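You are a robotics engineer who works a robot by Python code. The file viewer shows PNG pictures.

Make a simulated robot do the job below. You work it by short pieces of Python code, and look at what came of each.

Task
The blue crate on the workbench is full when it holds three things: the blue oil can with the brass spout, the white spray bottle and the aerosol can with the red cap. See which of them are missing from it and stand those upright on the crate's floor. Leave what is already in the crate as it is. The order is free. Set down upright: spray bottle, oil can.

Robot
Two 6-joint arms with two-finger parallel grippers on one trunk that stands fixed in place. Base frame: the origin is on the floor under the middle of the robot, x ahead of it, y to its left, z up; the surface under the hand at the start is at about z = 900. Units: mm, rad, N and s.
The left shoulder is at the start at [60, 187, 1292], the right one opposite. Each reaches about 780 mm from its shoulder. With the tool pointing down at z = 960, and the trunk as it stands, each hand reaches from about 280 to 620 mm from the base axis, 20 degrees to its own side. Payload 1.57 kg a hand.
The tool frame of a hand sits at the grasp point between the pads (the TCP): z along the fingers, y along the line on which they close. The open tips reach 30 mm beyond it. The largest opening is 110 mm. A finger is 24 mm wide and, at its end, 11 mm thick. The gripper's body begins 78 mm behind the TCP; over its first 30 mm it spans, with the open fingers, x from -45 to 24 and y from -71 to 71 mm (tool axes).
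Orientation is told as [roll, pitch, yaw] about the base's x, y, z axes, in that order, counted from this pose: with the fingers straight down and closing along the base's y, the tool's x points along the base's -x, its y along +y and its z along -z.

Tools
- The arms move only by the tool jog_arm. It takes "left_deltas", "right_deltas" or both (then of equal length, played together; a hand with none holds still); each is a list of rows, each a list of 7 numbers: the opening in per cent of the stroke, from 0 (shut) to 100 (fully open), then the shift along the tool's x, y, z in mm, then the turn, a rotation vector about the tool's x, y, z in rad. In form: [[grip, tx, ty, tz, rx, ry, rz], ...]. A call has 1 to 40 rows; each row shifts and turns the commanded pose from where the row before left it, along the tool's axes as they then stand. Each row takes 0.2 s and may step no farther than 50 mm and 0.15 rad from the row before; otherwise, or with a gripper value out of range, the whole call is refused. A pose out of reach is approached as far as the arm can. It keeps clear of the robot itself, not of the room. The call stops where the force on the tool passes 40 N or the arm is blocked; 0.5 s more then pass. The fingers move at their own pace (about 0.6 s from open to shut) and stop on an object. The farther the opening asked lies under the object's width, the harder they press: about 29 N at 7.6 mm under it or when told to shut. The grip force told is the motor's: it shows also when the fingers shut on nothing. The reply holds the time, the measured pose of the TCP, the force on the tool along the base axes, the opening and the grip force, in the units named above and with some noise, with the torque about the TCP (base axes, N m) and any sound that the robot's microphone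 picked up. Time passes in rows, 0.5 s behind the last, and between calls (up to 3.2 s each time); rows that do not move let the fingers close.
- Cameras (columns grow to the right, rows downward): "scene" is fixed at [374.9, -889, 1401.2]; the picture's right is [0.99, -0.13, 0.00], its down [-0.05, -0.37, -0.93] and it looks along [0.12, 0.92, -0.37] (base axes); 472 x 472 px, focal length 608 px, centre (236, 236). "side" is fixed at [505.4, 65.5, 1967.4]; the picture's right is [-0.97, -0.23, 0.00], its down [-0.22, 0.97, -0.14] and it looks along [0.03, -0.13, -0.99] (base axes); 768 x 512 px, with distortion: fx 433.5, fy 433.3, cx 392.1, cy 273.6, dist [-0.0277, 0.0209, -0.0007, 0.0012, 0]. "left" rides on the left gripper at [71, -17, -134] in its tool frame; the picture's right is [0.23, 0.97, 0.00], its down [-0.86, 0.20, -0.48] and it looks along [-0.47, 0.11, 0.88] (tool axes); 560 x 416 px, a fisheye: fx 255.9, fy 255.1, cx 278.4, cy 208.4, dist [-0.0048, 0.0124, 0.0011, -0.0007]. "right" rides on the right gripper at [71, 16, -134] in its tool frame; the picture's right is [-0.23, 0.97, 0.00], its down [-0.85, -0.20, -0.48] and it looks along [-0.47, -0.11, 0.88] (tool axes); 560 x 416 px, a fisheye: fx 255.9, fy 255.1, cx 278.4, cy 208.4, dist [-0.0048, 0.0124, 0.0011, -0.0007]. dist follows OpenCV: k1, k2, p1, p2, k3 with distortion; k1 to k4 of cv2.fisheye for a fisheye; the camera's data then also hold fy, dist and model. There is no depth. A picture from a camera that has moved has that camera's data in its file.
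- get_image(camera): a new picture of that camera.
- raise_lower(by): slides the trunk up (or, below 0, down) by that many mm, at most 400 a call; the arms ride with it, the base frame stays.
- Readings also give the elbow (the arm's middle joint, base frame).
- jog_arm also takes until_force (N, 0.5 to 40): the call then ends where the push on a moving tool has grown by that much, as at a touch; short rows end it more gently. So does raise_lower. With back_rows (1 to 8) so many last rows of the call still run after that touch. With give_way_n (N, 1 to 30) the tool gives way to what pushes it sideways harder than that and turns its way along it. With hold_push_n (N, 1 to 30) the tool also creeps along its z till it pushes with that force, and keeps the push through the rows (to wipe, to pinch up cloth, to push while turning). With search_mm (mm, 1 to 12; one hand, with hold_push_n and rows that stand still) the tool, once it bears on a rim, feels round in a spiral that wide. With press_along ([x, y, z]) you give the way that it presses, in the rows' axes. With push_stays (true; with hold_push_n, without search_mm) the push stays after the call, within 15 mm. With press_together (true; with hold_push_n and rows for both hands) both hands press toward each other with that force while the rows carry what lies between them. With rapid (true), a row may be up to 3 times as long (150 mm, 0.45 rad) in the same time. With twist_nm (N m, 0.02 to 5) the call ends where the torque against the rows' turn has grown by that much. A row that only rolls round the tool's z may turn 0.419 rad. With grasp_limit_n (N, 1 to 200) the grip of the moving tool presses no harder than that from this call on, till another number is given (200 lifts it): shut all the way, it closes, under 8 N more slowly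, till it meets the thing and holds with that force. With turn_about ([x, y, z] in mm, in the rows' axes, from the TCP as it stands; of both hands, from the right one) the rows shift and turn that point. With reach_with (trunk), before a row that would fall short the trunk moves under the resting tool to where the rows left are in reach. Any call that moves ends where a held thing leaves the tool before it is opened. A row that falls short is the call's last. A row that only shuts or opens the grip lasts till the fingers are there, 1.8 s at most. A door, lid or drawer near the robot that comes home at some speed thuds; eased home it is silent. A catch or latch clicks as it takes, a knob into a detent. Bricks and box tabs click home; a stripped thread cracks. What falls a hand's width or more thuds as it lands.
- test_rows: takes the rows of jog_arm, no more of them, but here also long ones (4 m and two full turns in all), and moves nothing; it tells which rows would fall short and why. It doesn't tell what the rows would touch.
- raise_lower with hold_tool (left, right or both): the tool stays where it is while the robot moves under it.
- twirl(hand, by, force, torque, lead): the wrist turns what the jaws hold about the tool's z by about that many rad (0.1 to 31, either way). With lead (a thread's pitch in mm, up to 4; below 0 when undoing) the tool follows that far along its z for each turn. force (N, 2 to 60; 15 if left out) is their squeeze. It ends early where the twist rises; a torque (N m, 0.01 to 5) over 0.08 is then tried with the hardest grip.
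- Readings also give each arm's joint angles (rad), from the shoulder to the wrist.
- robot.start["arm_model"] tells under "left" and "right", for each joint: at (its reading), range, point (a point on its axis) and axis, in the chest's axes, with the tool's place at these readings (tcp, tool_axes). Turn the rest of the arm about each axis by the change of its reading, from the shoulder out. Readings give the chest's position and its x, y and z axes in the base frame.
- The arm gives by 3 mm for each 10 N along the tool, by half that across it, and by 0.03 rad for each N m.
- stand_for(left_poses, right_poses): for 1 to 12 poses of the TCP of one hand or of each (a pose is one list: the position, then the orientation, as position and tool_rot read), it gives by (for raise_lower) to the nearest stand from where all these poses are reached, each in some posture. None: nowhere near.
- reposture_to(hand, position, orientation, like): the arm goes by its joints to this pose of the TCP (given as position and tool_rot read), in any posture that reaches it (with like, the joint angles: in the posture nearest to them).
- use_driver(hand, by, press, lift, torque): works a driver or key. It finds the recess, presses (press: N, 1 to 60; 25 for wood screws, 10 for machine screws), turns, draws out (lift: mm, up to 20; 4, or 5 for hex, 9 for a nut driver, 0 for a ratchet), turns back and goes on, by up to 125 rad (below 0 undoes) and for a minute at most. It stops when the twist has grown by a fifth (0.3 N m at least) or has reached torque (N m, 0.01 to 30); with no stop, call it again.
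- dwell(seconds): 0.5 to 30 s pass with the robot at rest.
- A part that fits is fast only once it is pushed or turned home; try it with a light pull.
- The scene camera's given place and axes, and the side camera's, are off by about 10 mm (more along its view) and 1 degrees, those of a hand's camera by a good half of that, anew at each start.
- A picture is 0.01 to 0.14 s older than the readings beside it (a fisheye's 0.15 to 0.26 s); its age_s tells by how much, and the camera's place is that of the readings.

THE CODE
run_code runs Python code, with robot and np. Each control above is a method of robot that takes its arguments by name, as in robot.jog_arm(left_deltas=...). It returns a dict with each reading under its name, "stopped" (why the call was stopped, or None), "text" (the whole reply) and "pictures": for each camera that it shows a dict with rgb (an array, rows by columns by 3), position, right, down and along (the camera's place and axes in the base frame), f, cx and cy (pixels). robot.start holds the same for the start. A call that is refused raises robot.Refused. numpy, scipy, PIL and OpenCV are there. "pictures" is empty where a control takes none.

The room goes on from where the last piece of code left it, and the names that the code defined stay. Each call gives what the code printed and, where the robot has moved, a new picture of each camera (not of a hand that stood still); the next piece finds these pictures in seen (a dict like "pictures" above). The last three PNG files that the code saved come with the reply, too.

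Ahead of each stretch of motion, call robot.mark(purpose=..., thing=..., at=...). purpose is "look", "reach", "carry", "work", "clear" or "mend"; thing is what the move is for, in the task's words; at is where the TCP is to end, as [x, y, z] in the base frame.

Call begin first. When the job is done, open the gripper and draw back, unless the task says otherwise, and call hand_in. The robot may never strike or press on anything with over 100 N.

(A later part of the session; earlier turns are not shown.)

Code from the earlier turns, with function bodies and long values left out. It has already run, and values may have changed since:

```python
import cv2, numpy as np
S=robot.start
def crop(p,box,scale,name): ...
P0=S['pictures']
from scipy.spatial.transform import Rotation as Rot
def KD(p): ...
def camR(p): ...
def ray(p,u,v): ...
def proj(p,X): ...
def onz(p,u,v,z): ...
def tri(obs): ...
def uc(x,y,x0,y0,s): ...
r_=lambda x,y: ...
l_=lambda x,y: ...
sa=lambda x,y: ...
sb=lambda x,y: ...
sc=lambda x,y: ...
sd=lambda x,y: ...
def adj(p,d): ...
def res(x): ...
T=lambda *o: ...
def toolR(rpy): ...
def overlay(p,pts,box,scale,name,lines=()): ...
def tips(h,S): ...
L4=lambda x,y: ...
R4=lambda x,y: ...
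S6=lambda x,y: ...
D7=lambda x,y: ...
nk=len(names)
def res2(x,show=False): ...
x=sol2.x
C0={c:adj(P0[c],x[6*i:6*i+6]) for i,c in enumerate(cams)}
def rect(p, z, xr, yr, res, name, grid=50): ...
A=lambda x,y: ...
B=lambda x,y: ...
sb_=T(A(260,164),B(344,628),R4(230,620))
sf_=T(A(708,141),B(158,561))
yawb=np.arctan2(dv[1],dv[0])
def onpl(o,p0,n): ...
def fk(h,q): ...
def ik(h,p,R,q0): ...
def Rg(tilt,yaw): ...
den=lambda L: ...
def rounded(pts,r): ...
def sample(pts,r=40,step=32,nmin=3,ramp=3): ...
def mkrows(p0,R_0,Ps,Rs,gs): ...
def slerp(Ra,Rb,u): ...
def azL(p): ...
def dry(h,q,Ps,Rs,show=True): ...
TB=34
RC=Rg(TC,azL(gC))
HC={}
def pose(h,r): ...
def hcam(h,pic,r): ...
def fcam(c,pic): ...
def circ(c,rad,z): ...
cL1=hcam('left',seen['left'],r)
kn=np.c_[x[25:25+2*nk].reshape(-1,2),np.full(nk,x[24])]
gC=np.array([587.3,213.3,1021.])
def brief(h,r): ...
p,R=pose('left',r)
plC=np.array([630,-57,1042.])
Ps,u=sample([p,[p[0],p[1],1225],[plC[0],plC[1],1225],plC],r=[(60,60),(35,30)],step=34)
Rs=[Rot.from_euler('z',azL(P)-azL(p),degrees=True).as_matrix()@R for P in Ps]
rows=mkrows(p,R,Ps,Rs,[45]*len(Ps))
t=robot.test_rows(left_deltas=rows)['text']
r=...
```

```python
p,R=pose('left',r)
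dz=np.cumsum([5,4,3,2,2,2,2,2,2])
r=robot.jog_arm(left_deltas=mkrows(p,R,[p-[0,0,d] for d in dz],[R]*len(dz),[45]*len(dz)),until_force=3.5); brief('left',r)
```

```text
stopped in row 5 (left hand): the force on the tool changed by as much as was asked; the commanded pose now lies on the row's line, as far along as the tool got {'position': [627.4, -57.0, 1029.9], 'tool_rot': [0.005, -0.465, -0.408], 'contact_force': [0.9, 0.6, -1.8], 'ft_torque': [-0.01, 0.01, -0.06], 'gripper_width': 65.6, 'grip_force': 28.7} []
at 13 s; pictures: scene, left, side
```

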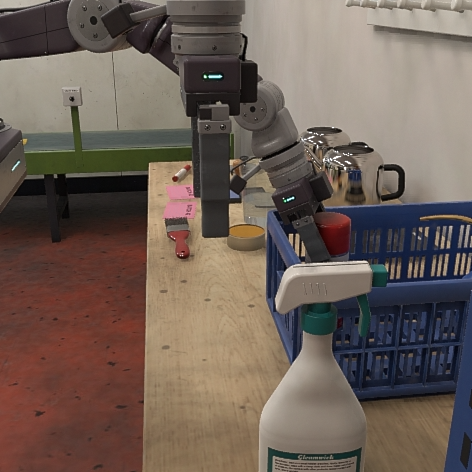

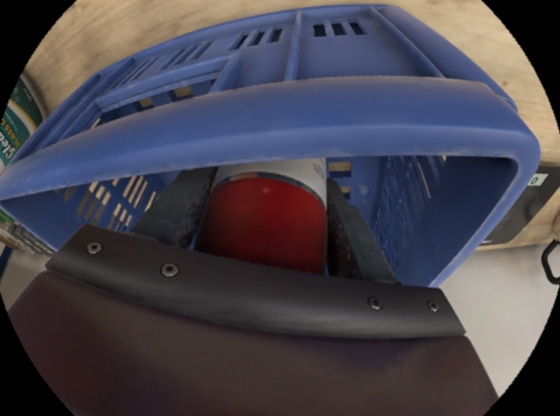

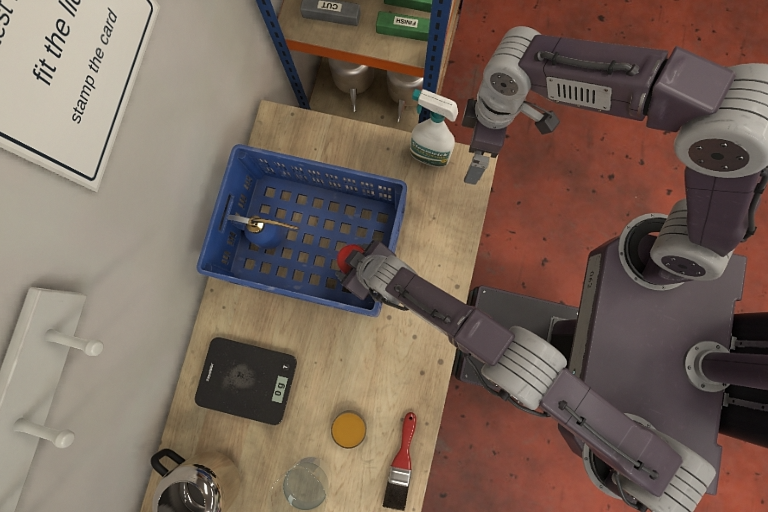

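```python
p,R=pose('left',r); canAt=p.copy()
endL=np.array([500,120,1220.])
robot.mark(purpose='clear',thing='aerosol can with the red cap',at=[float(v) for v in endL])
Ps,u=sample([p,p+[0,0,140],endL],r=[(55,70)],step=34)
uu=np.clip((u-0.3)/0.7,0,1); Rs=slerp(R,Rg(18,azL(endL)),uu)
rows=[[66,0,0,0,0,0,0],[76,0,0,0,0,0,0]]+mkrows(p,R,Ps,Rs,76+24*np.clip((u-0.35)/0.4,0,1))
r=robot.jog_arm(left_deltas=rows); brief('left',r); brief('right',r)
```

```text
None {'position': [498.5, 120.5, 1218.5], 'tool_rot': [0.001, -0.315, -0.16], 'contact_force': [-0.1, -0.8, 0.8], 'ft_torque': [-0.02, 0.01, 0.0], 'gripper_width': 109.2, 'grip_force': 0.2} []
None {'position': [430.1, -299.9, 1218.0], 'tool_rot': [-0.001, 0.003, 0.0], 'contact_force': [-0.1, 0.4, -0.2], 'ft_torque': [-0.01, 0.02, -0.02], 'gripper_width': 109.9, 'grip_force': 0.0} []
at 18 s; pictures: scene, left, side
```

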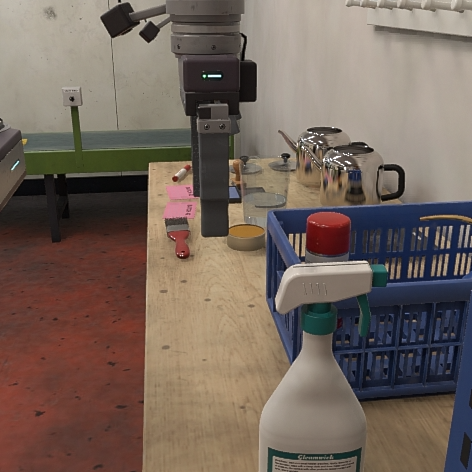

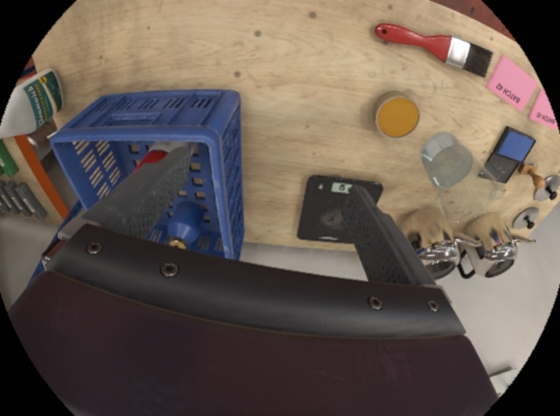

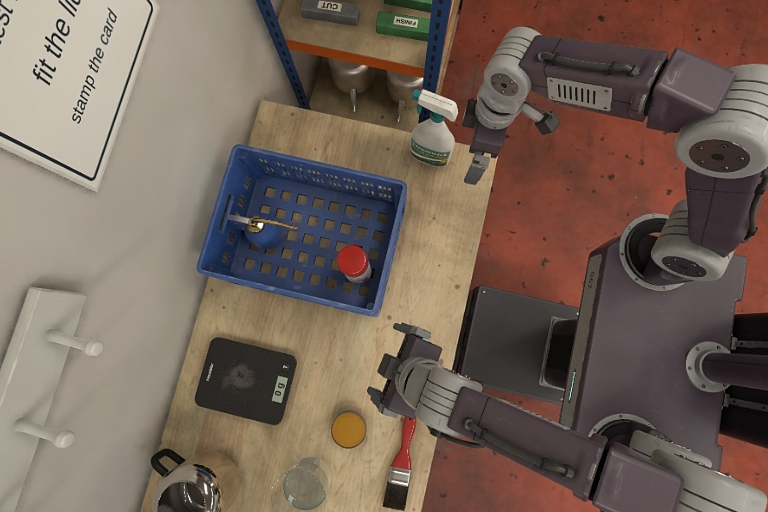

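```python
gB=np.array([515.5,-399.4,1164.]); RB=Rg(TB,np.degrees(yawb)); preB=gB-70*RB[:,2]
p,R=pose('right',r)
Ps,u=sample([p,preB-22*RB[:,2],preB],r=[(60,21)],step=22,ramp=2); Rs=slerp(R,RB,u)
rows=mkrows(p,R,Ps,Rs,100-40*u)
print(np.array(rows).round(2)); t=robot.test_rows(right_deltas=rows)['text']; print(t)
if 'every row' in t:
    robot.mark(purpose='reach',thing='white spray bottle',at=[float(v) for v in gB])
    r=robot.jog_arm(right_deltas=rows); brief('right',r); print(preB)
```

```text
[[ 97.41  -2.46  -6.68  -1.6    0.    -0.04   0.01]
 [ 91.11  -6.24 -16.18  -3.61   0.01  -0.09   0.02]
 [ 83.7   -8.07 -18.91  -3.39   0.01  -0.11   0.02]
 [ 76.3   -9.14 -18.68  -1.29   0.01  -0.11   0.02]
 [ 68.89 -10.06 -18.     2.74   0.01  -0.11   0.02]
 [ 62.59  -7.77 -12.1    9.7    0.01  -0.09   0.02]
 [ 60.    -0.96  -1.25   7.04   0.    -0.04   0.01]]
every row is in reach
None {'position': [475.9, -394.7, 1224.4], 'tool_rot': [-0.002, -0.59, -0.119], 'contact_force': [-1.2, 0.8, 0.5], 'ft_torque': [0.01, 0.03, 0.02], 'gripper_width': 66.2, 'grip_force': 0.0} []
[ 476.655 -394.574 1222.033]
at 20 s; pictures: scene, right, side
```

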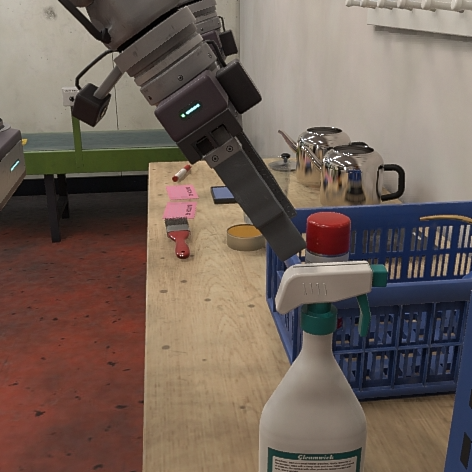

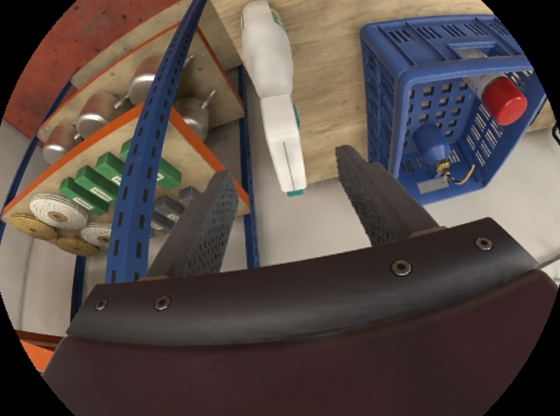

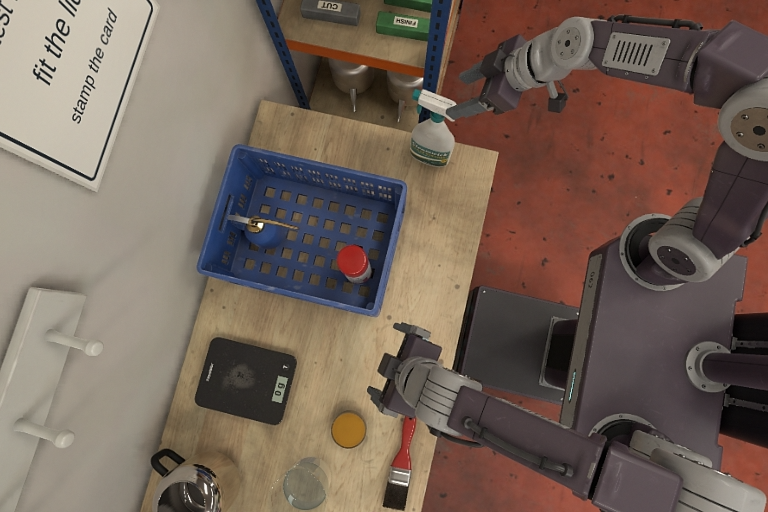

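```python
cR1=hcam('right',seen['right'],r)
overlay(cR1,np.r_[[sb_[0],sf_[0]],tips('right',r),kn[[7]]],(190,0,390,230),5,'a.png')
overlay(fcam('scene',seen['scene']),tips('right',r),(230,180,410,360),5,'b.png')
```

```text
at 20 s; pictures: a.png, b.png
```

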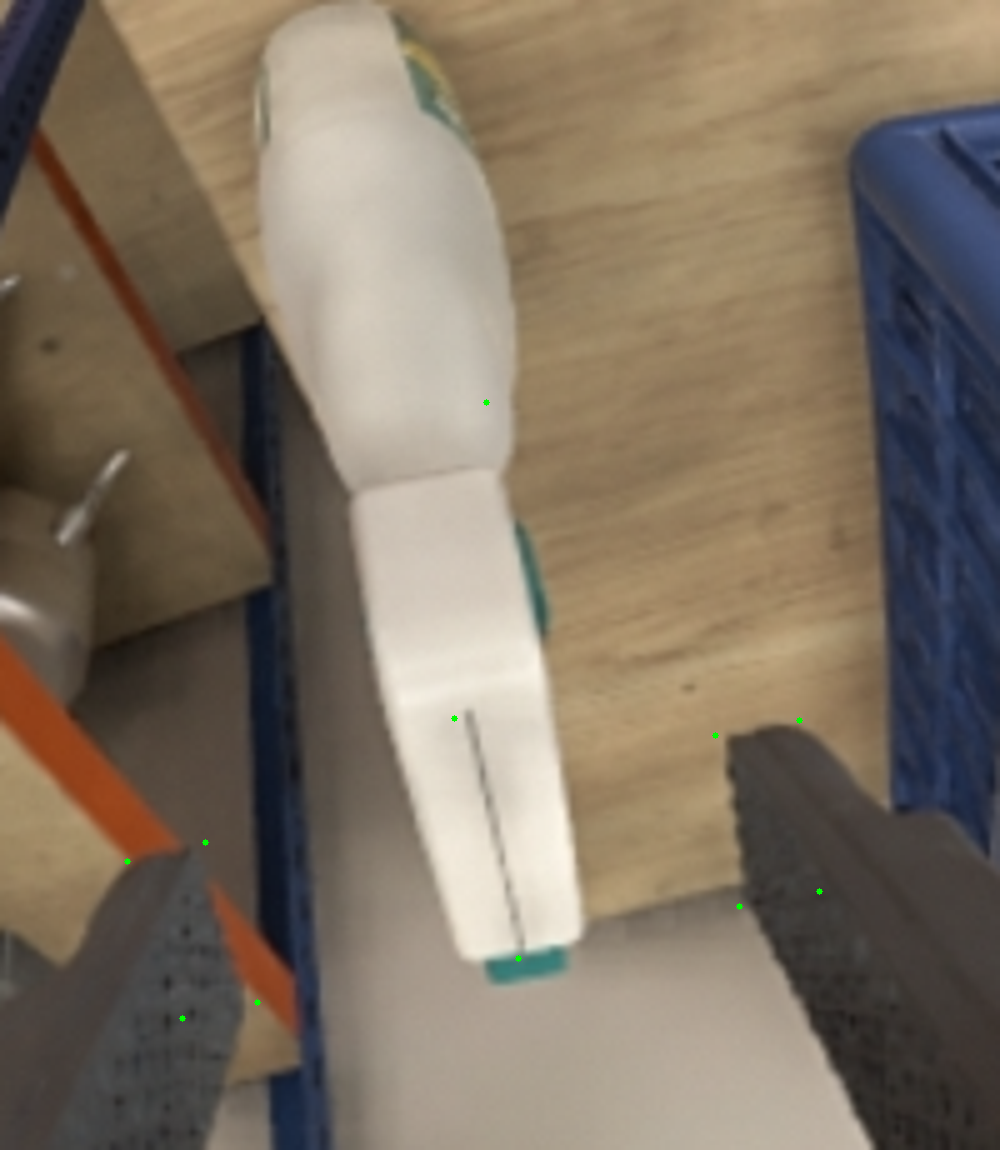

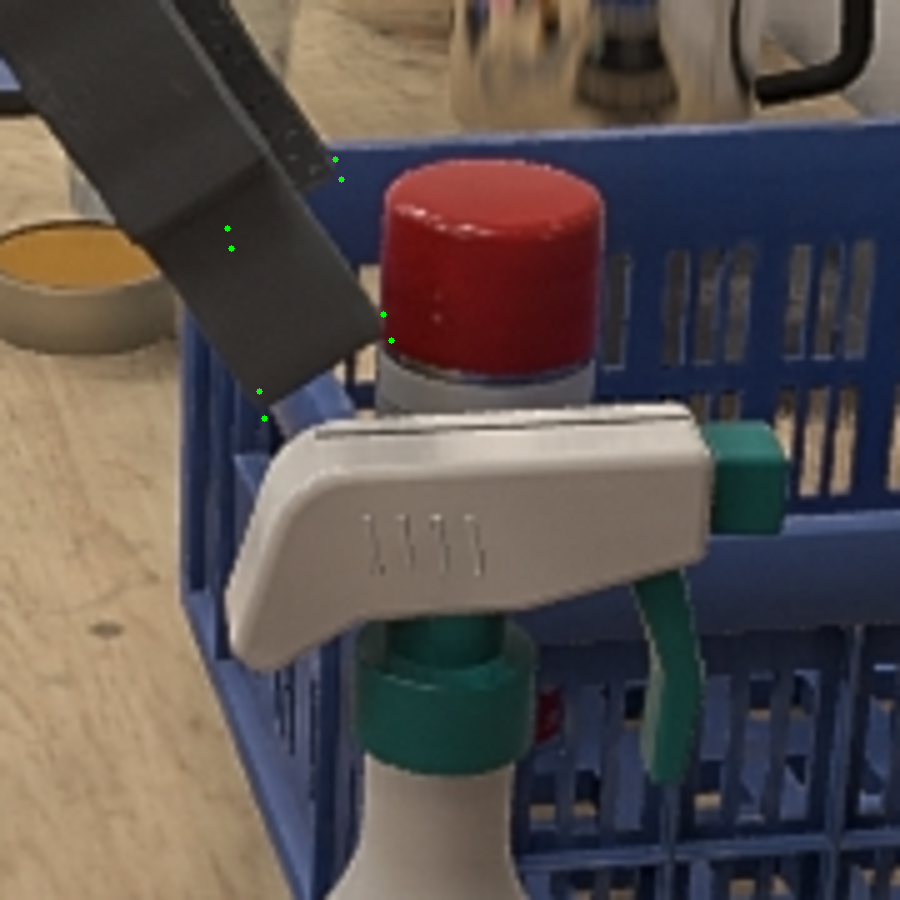

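```python
b2=tri([(cR1,)+uc(468,711,190,0,5),(C0['scene'],)+A(260,164)[1:]]); f2=tri([(cR1,)+uc(523,953,190,0,5),(C0['scene'],)+A(708,141)[1:]])
print(b2,f2); dv=f2[0]-b2[0]; yaw2=np.arctan2(dv[1],dv[0]); print(yaw2)
gB=b2[0]+dv*(20/np.linalg.norm(dv)); gB[2]=1165.5; RB=Rg(TB,np.degrees(yaw2)); print(gB)
p,R=pose('right',r)
Ps,u=sample([p,gB],step=20,ramp=2); Rs=slerp(R,RB,u)
r=robot.jog_arm(right_deltas=mkrows(p,R,Ps,Rs,60-12*u)); brief('right',r)
p,R=pose('right',r); print(R.T@(p-gB))
if r['stopped'] is None and abs((R.T@(p-gB))[1])<2.5 and np.linalg.norm(p-gB)<5:
    r=robot.jog_arm(right_deltas=[[36,0,0,0,0,0,0],[28,0,0,0,0,0,0],[8,0,0,0,0,0,0],[8,0,0,0,0,0,0]]); brief('right',r)
```

```text
(array([ 496.3, -394.9, 1168.5]), [0.1, 0.1]) (array([ 561.5, -404. , 1171.8]), [0.3, 0.3])
-0.1386747241889339
[ 516.083 -397.661 1165.5  ]
None {'position': [516.2, -396.9, 1163.4], 'tool_rot': [0.003, -0.598, -0.144], 'contact_force': [0.2, 0.0, 0.7], 'ft_torque': [0.02, 0.03, 0.02], 'gripper_width': 52.7, 'grip_force': 0.2} []
[1.177 0.765 1.741]
None {'position': [516.0, -398.3, 1164.8], 'tool_rot': [0.001, -0.593, -0.145], 'contact_force': [-1.1, -0.2, -0.5], 'ft_torque': [-0.03, 0.06, 0.01], 'gripper_width': 23.9, 'grip_force': 29.1} ['left_mean force: [0.04, 0.0, 0.05]', 'right_mean force: [-0.13, -0.16, 0.31]']
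at 23 s; pictures: scene, right, side
```

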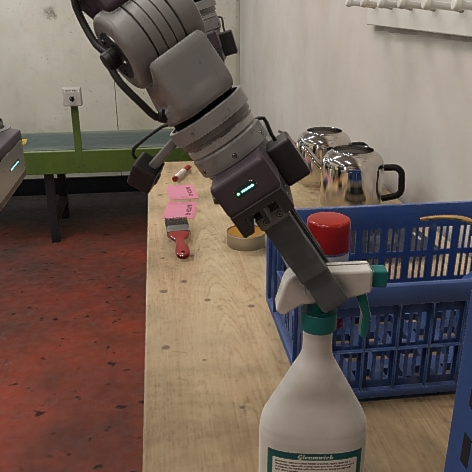

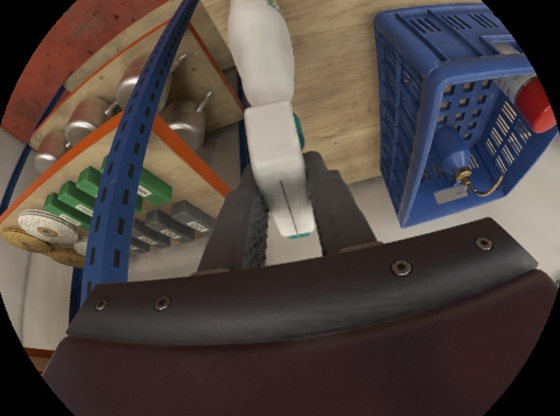

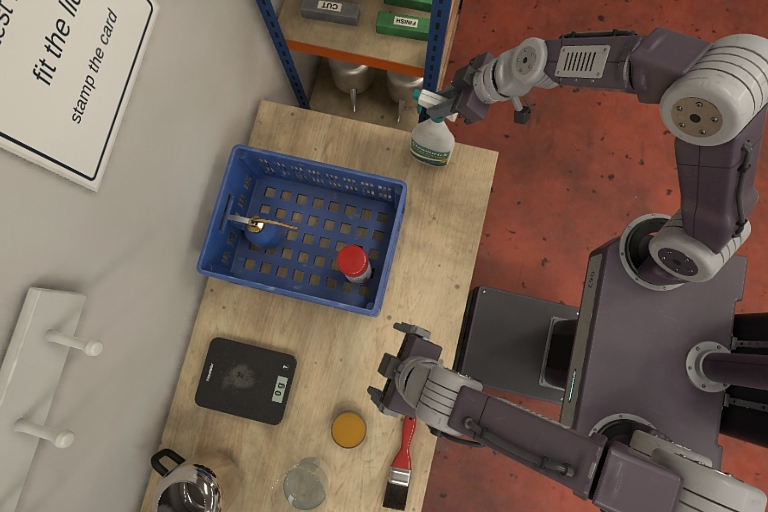

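```python
imgGripR=seen['right']['rgb'].copy()
p,R=pose('right',r); pG,RG=p.copy(),R.copy()
robot.mark(purpose='carry',thing='white spray bottle',at=[644,-170,1175])
r=robot.jog_arm(right_deltas=mkrows(p,R,[p+[0,0,d] for d in (6,20,36,45)],[R]*4,[8]*4)); brief('right',r)
pic=robot.get_image(camera='right')['pictures']['right']
crop(np.concatenate([imgGripR[0:260,200:360],pic['rgb'][0:260,200:360]],1),(0,0,320,260),3.5,'a.png')
```

```text
None {'position': [516.1, -398.0, 1207.8], 'tool_rot': [0.006, -0.592, -0.146], 'contact_force': [0.2, 0.1, -7.2], 'ft_torque': [-0.01, -0.01, 0.02], 'gripper_width': 23.9, 'grip_force': 28.7} []
at 25 s; pictures: scene, right, side, a.png
```

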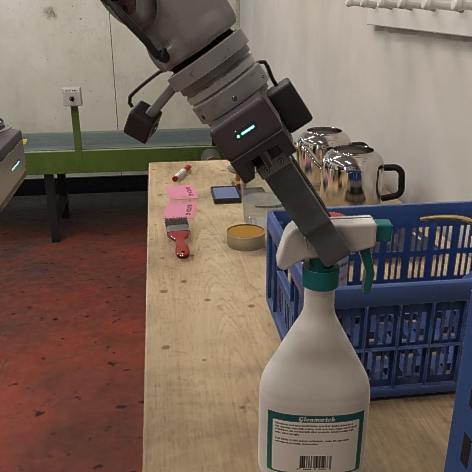

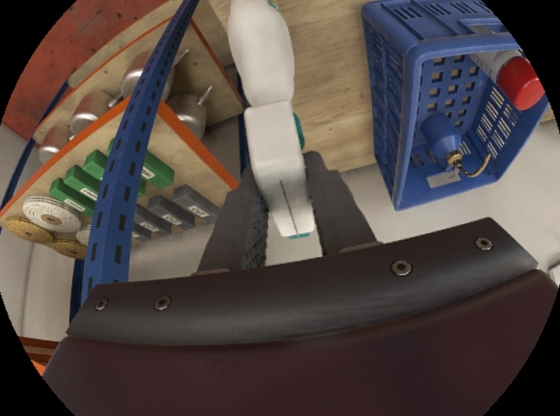

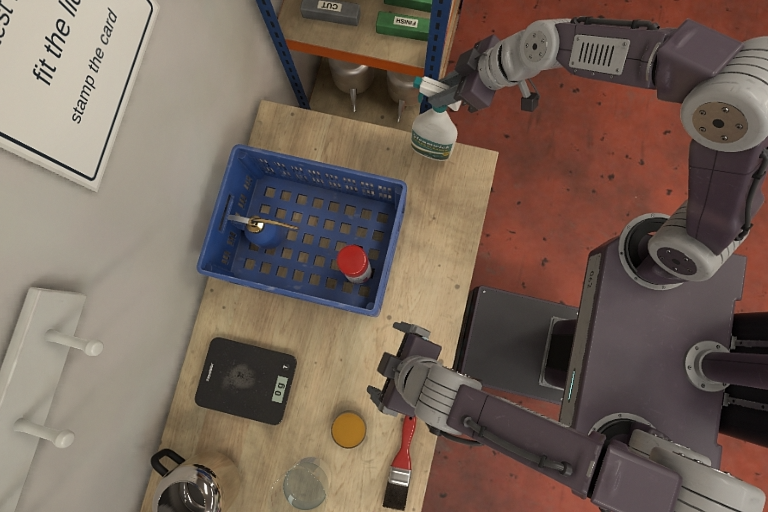

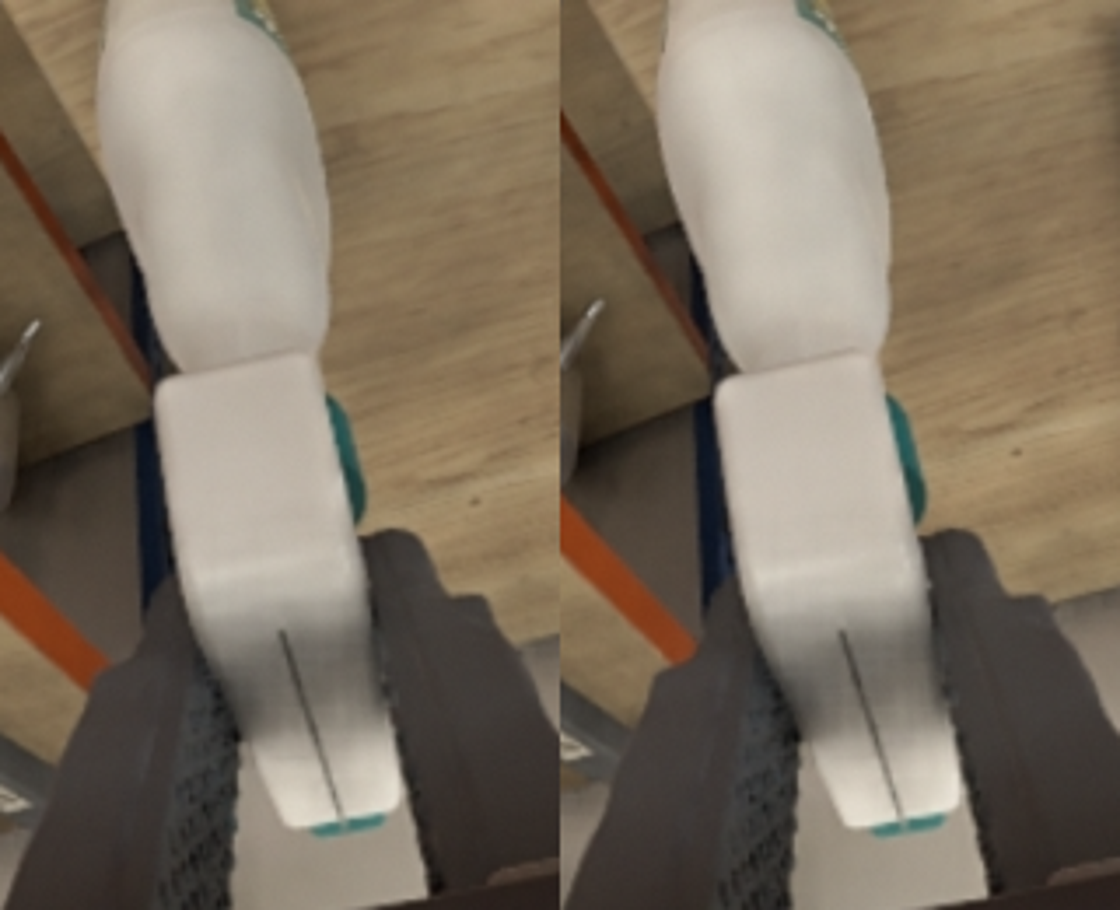

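```python
p,R=pose('right',r)
plB=np.array([644,-170,1190.])
Ps,u=sample([p,[p[0],p[1],1367],[plB[0],plB[1],1367],plB],r=[(55,55),(35,30)],step=28)
Rs=[Rot.from_euler('z',0.145*(P[1]-p[1])/(plB[1]-p[1])).as_matrix()@RG for P in Ps]
rows=mkrows(p,R,Ps,Rs,[8]*len(Ps))
t=robot.test_rows(right_deltas=rows)['text']; print(t,len(rows))
if 'every row' in t:
    r=robot.jog_arm(right_deltas=rows); brief('right',r)
```

```text
every row is in reach 23
None {'position': [644.0, -169.5, 1192.0], 'tool_rot': [-0.006, -0.596, 0.005], 'contact_force': [-0.2, -0.4, -6.9], 'ft_torque': [0.01, 0.04, -0.02], 'gripper_width': 23.9, 'grip_force': 29.0} []
at 30 s; pictures: scene, right, side
```

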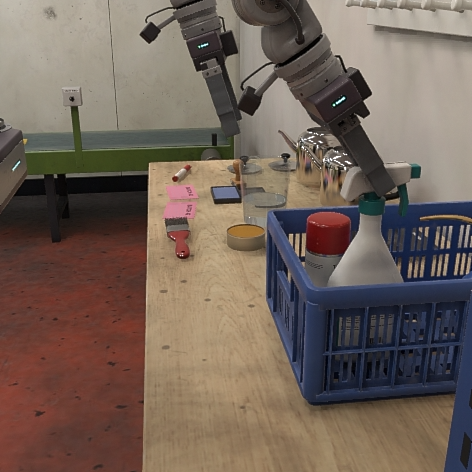

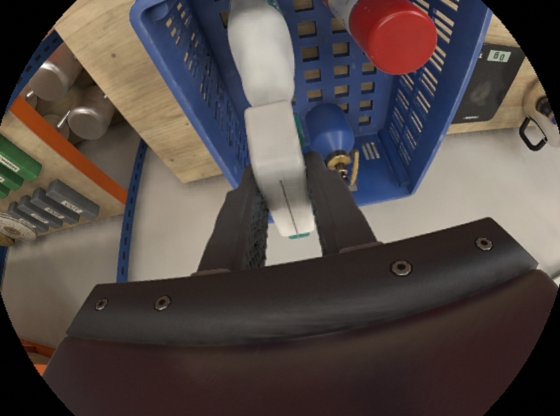

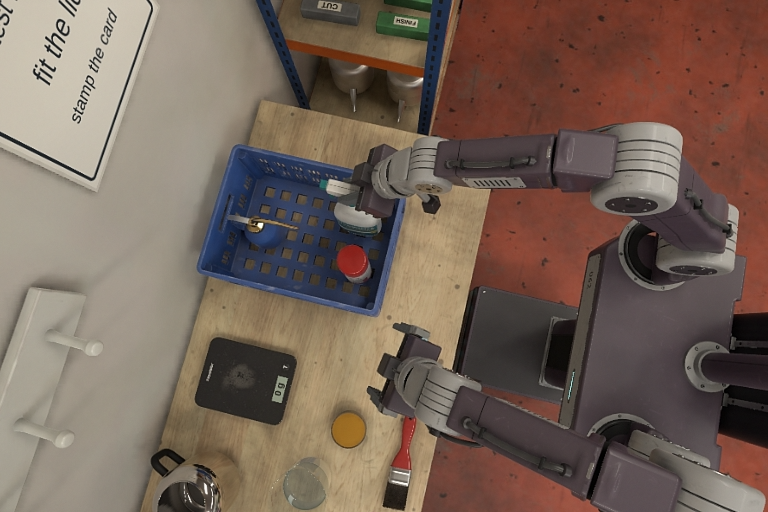

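```python
p,R=pose('right',r)
dz=np.cumsum([5,4,3,2,2,2,2,2,2])
r=robot.jog_arm(right_deltas=mkrows(p,R,[p-[0,0,d] for d in dz],[R]*len(dz),[8]*len(dz)),until_force=6.5); brief('right',r)
```

```text
stopped in row 8 (right hand): the force on the tool changed by as much as was asked; the commanded pose now lies on the row's line, as far along as the tool got {'position': [643.1, -169.6, 1175.8], 'tool_rot': [-0.004, -0.598, 0.005], 'contact_force': [0.6, -0.8, -6.1], 'ft_torque': [0.04, -0.07, 0.03], 'gripper_width': 23.9, 'grip_force': 29.0} []
at 33 s; pictures: scene, right, side
```

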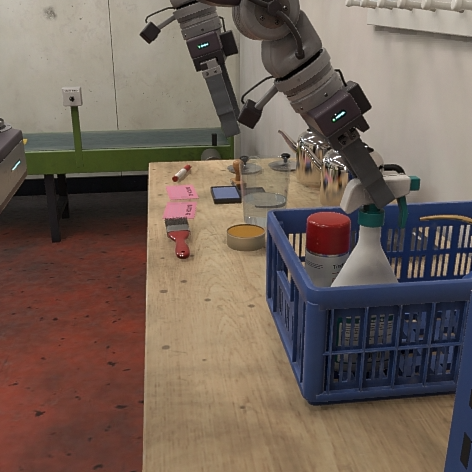

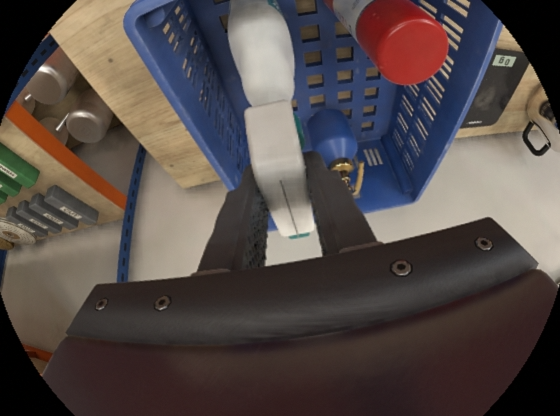

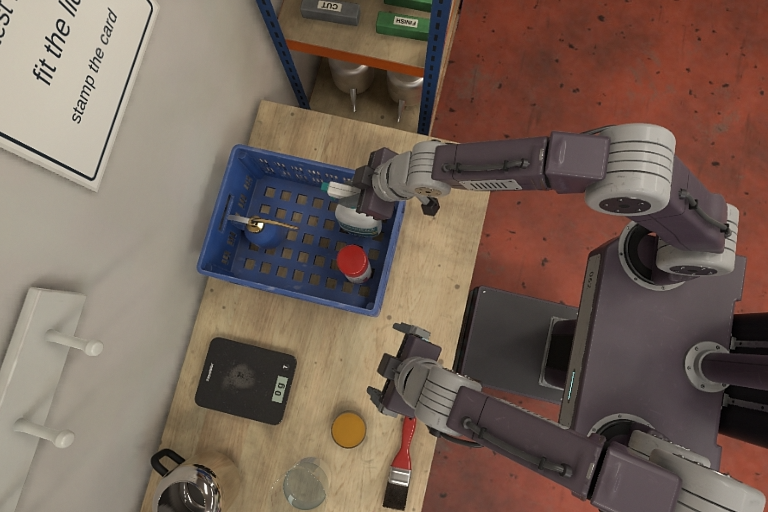

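```python
p,R=pose('right',r)
p1=p-[0,0,1.5]; endR=np.array([520,-200,1275.])
robot.mark(purpose='clear',thing='white spray bottle',at=[float(v) for v in endR])
Ps,u=sample([p1,p1-100*R[:,2],endR],r=[(35,45)],step=30)
rows=mkrows(p,R,[p1,p1,p1]+list(Ps),[R]*(3+len(Ps)),[8,30,48]+list(55+45*np.clip(u*2,0,1)))
r=robot.jog_arm(right_deltas=rows); brief('right',r); print(r['text'][-400:])
```

```text
None {'position': [520.0, -199.1, 1275.0], 'tool_rot': [-0.004, -0.602, 0.003], 'contact_force': [0.4, 0.1, -0.4], 'ft_torque': [-0.02, -0.03, -0.01], 'gripper_width': 109.8, 'grip_force': 0.1} []
-0.02, -0.03, -0.01]
right_gripper_width: 109.8
right_grip_force: 0.1
right_joint angles: [0.037, 0.183, 0.0, 1.885, 0.038, 0.473, -0.066]
right_elbow: [143.1, -190.9, 1564.3]
right joints allow a turn about the tool's z of: [2.967, -2.967]
trunk travel left (down, up): [-820.0, 170.0]
chest position: [1.3, -0.3, 1291.4]
chest axes: [[1.0, 0.0, -0.0012], [0.0, 1.0, 0.0001], [0.0012, -0.0001, 1.0]]
at 36 s; pictures: scene, right, side
```

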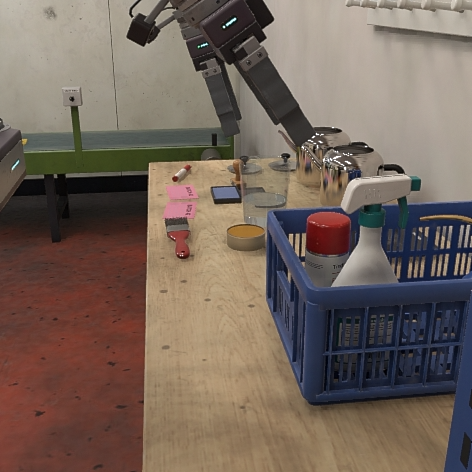

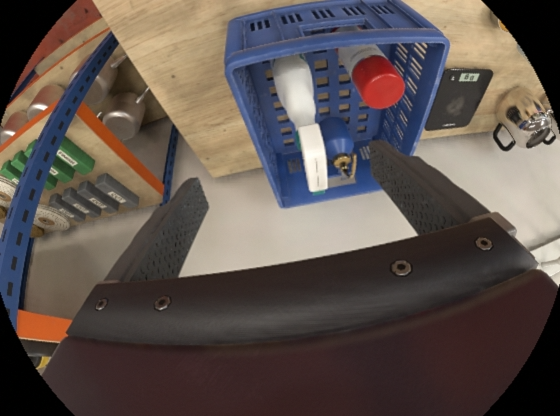

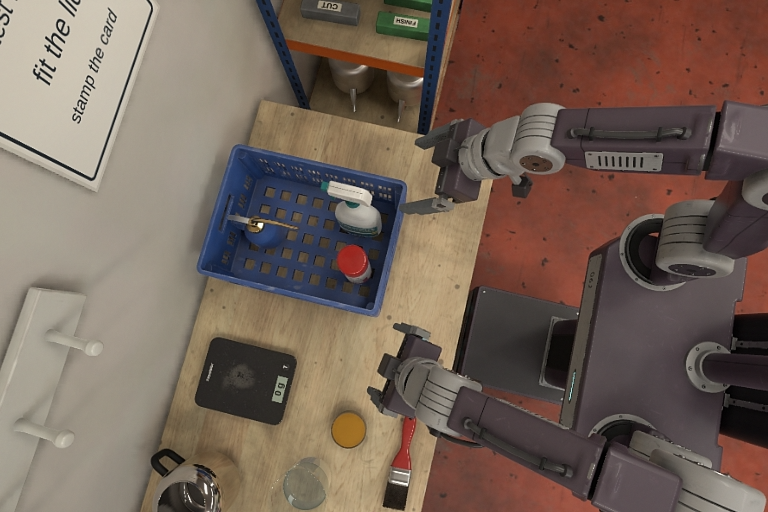

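```python
a=P0['side']['rgb'][90:512,130:470]; b=seen['side']['rgb'][90:512,130:470]
crop(np.concatenate([a,b],1),(0,0,680,422),2.2,'a.png')
crop(seen['right'],(210,0,470,220),4,'b.png')
```

```text
at 36 s; pictures: a.png, b.png
```

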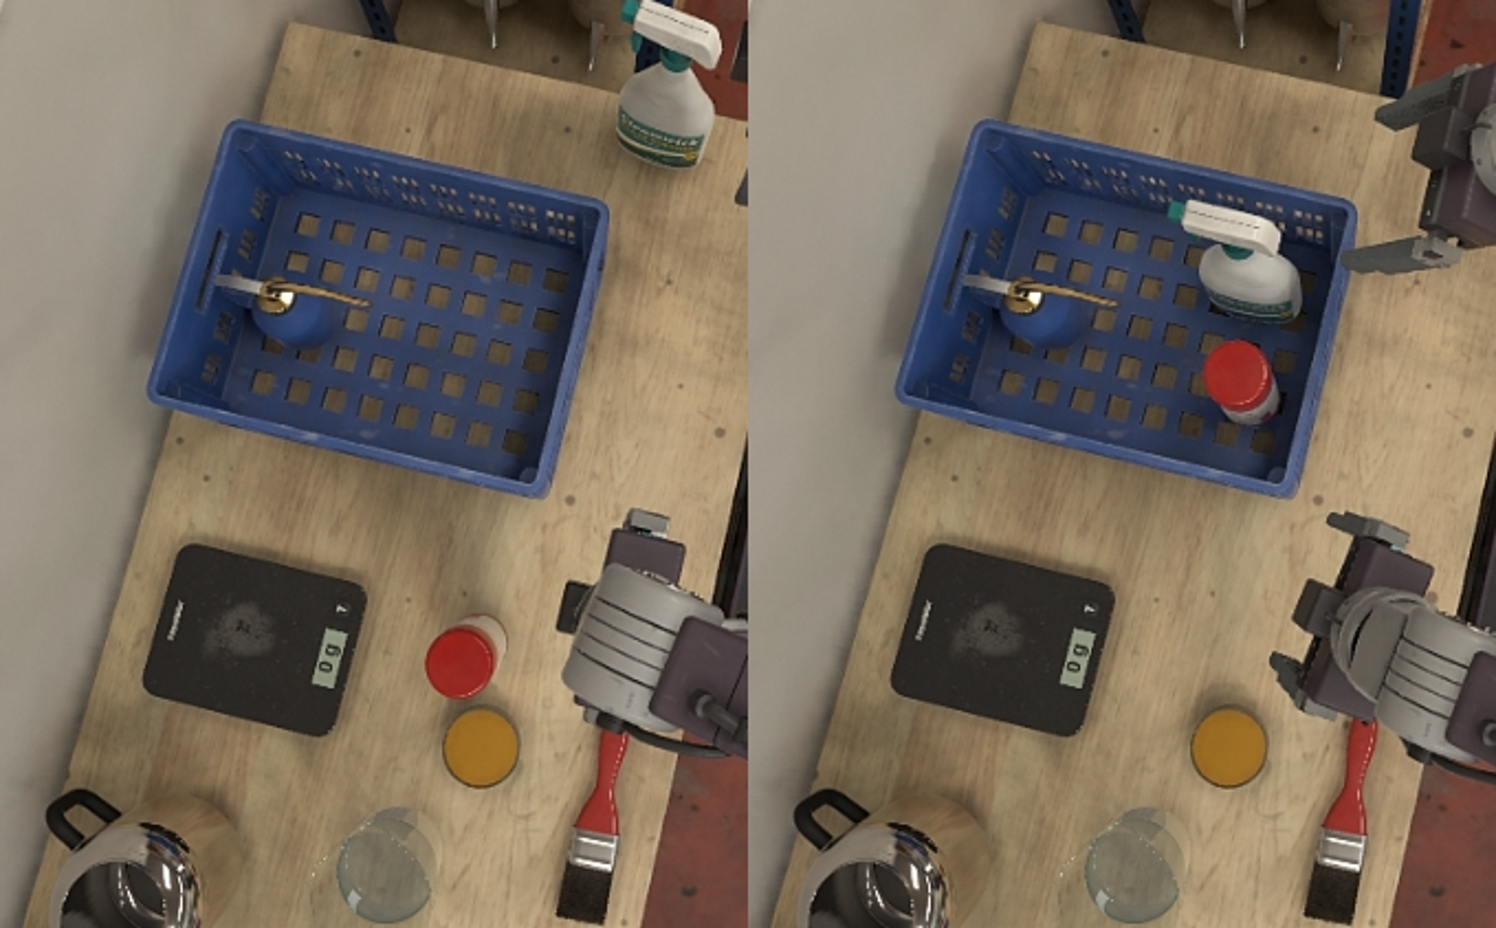

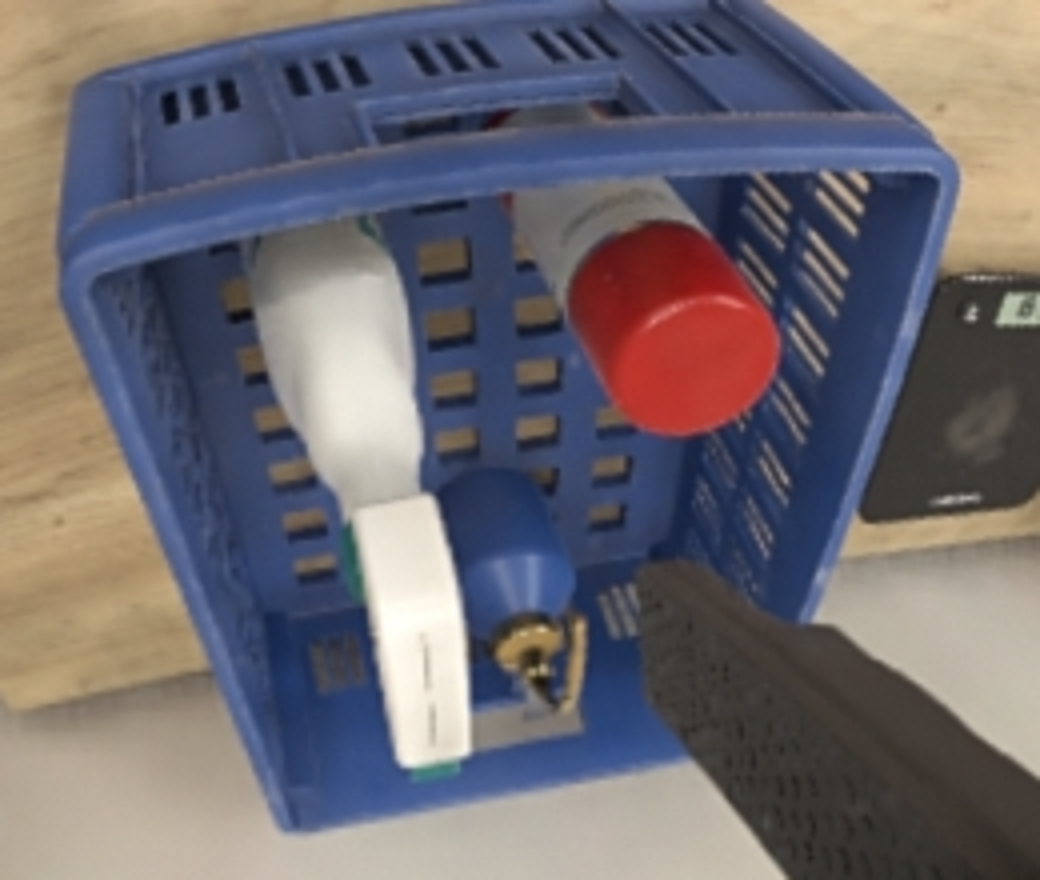

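Request:
hand_in()

```text
Handed in.
```

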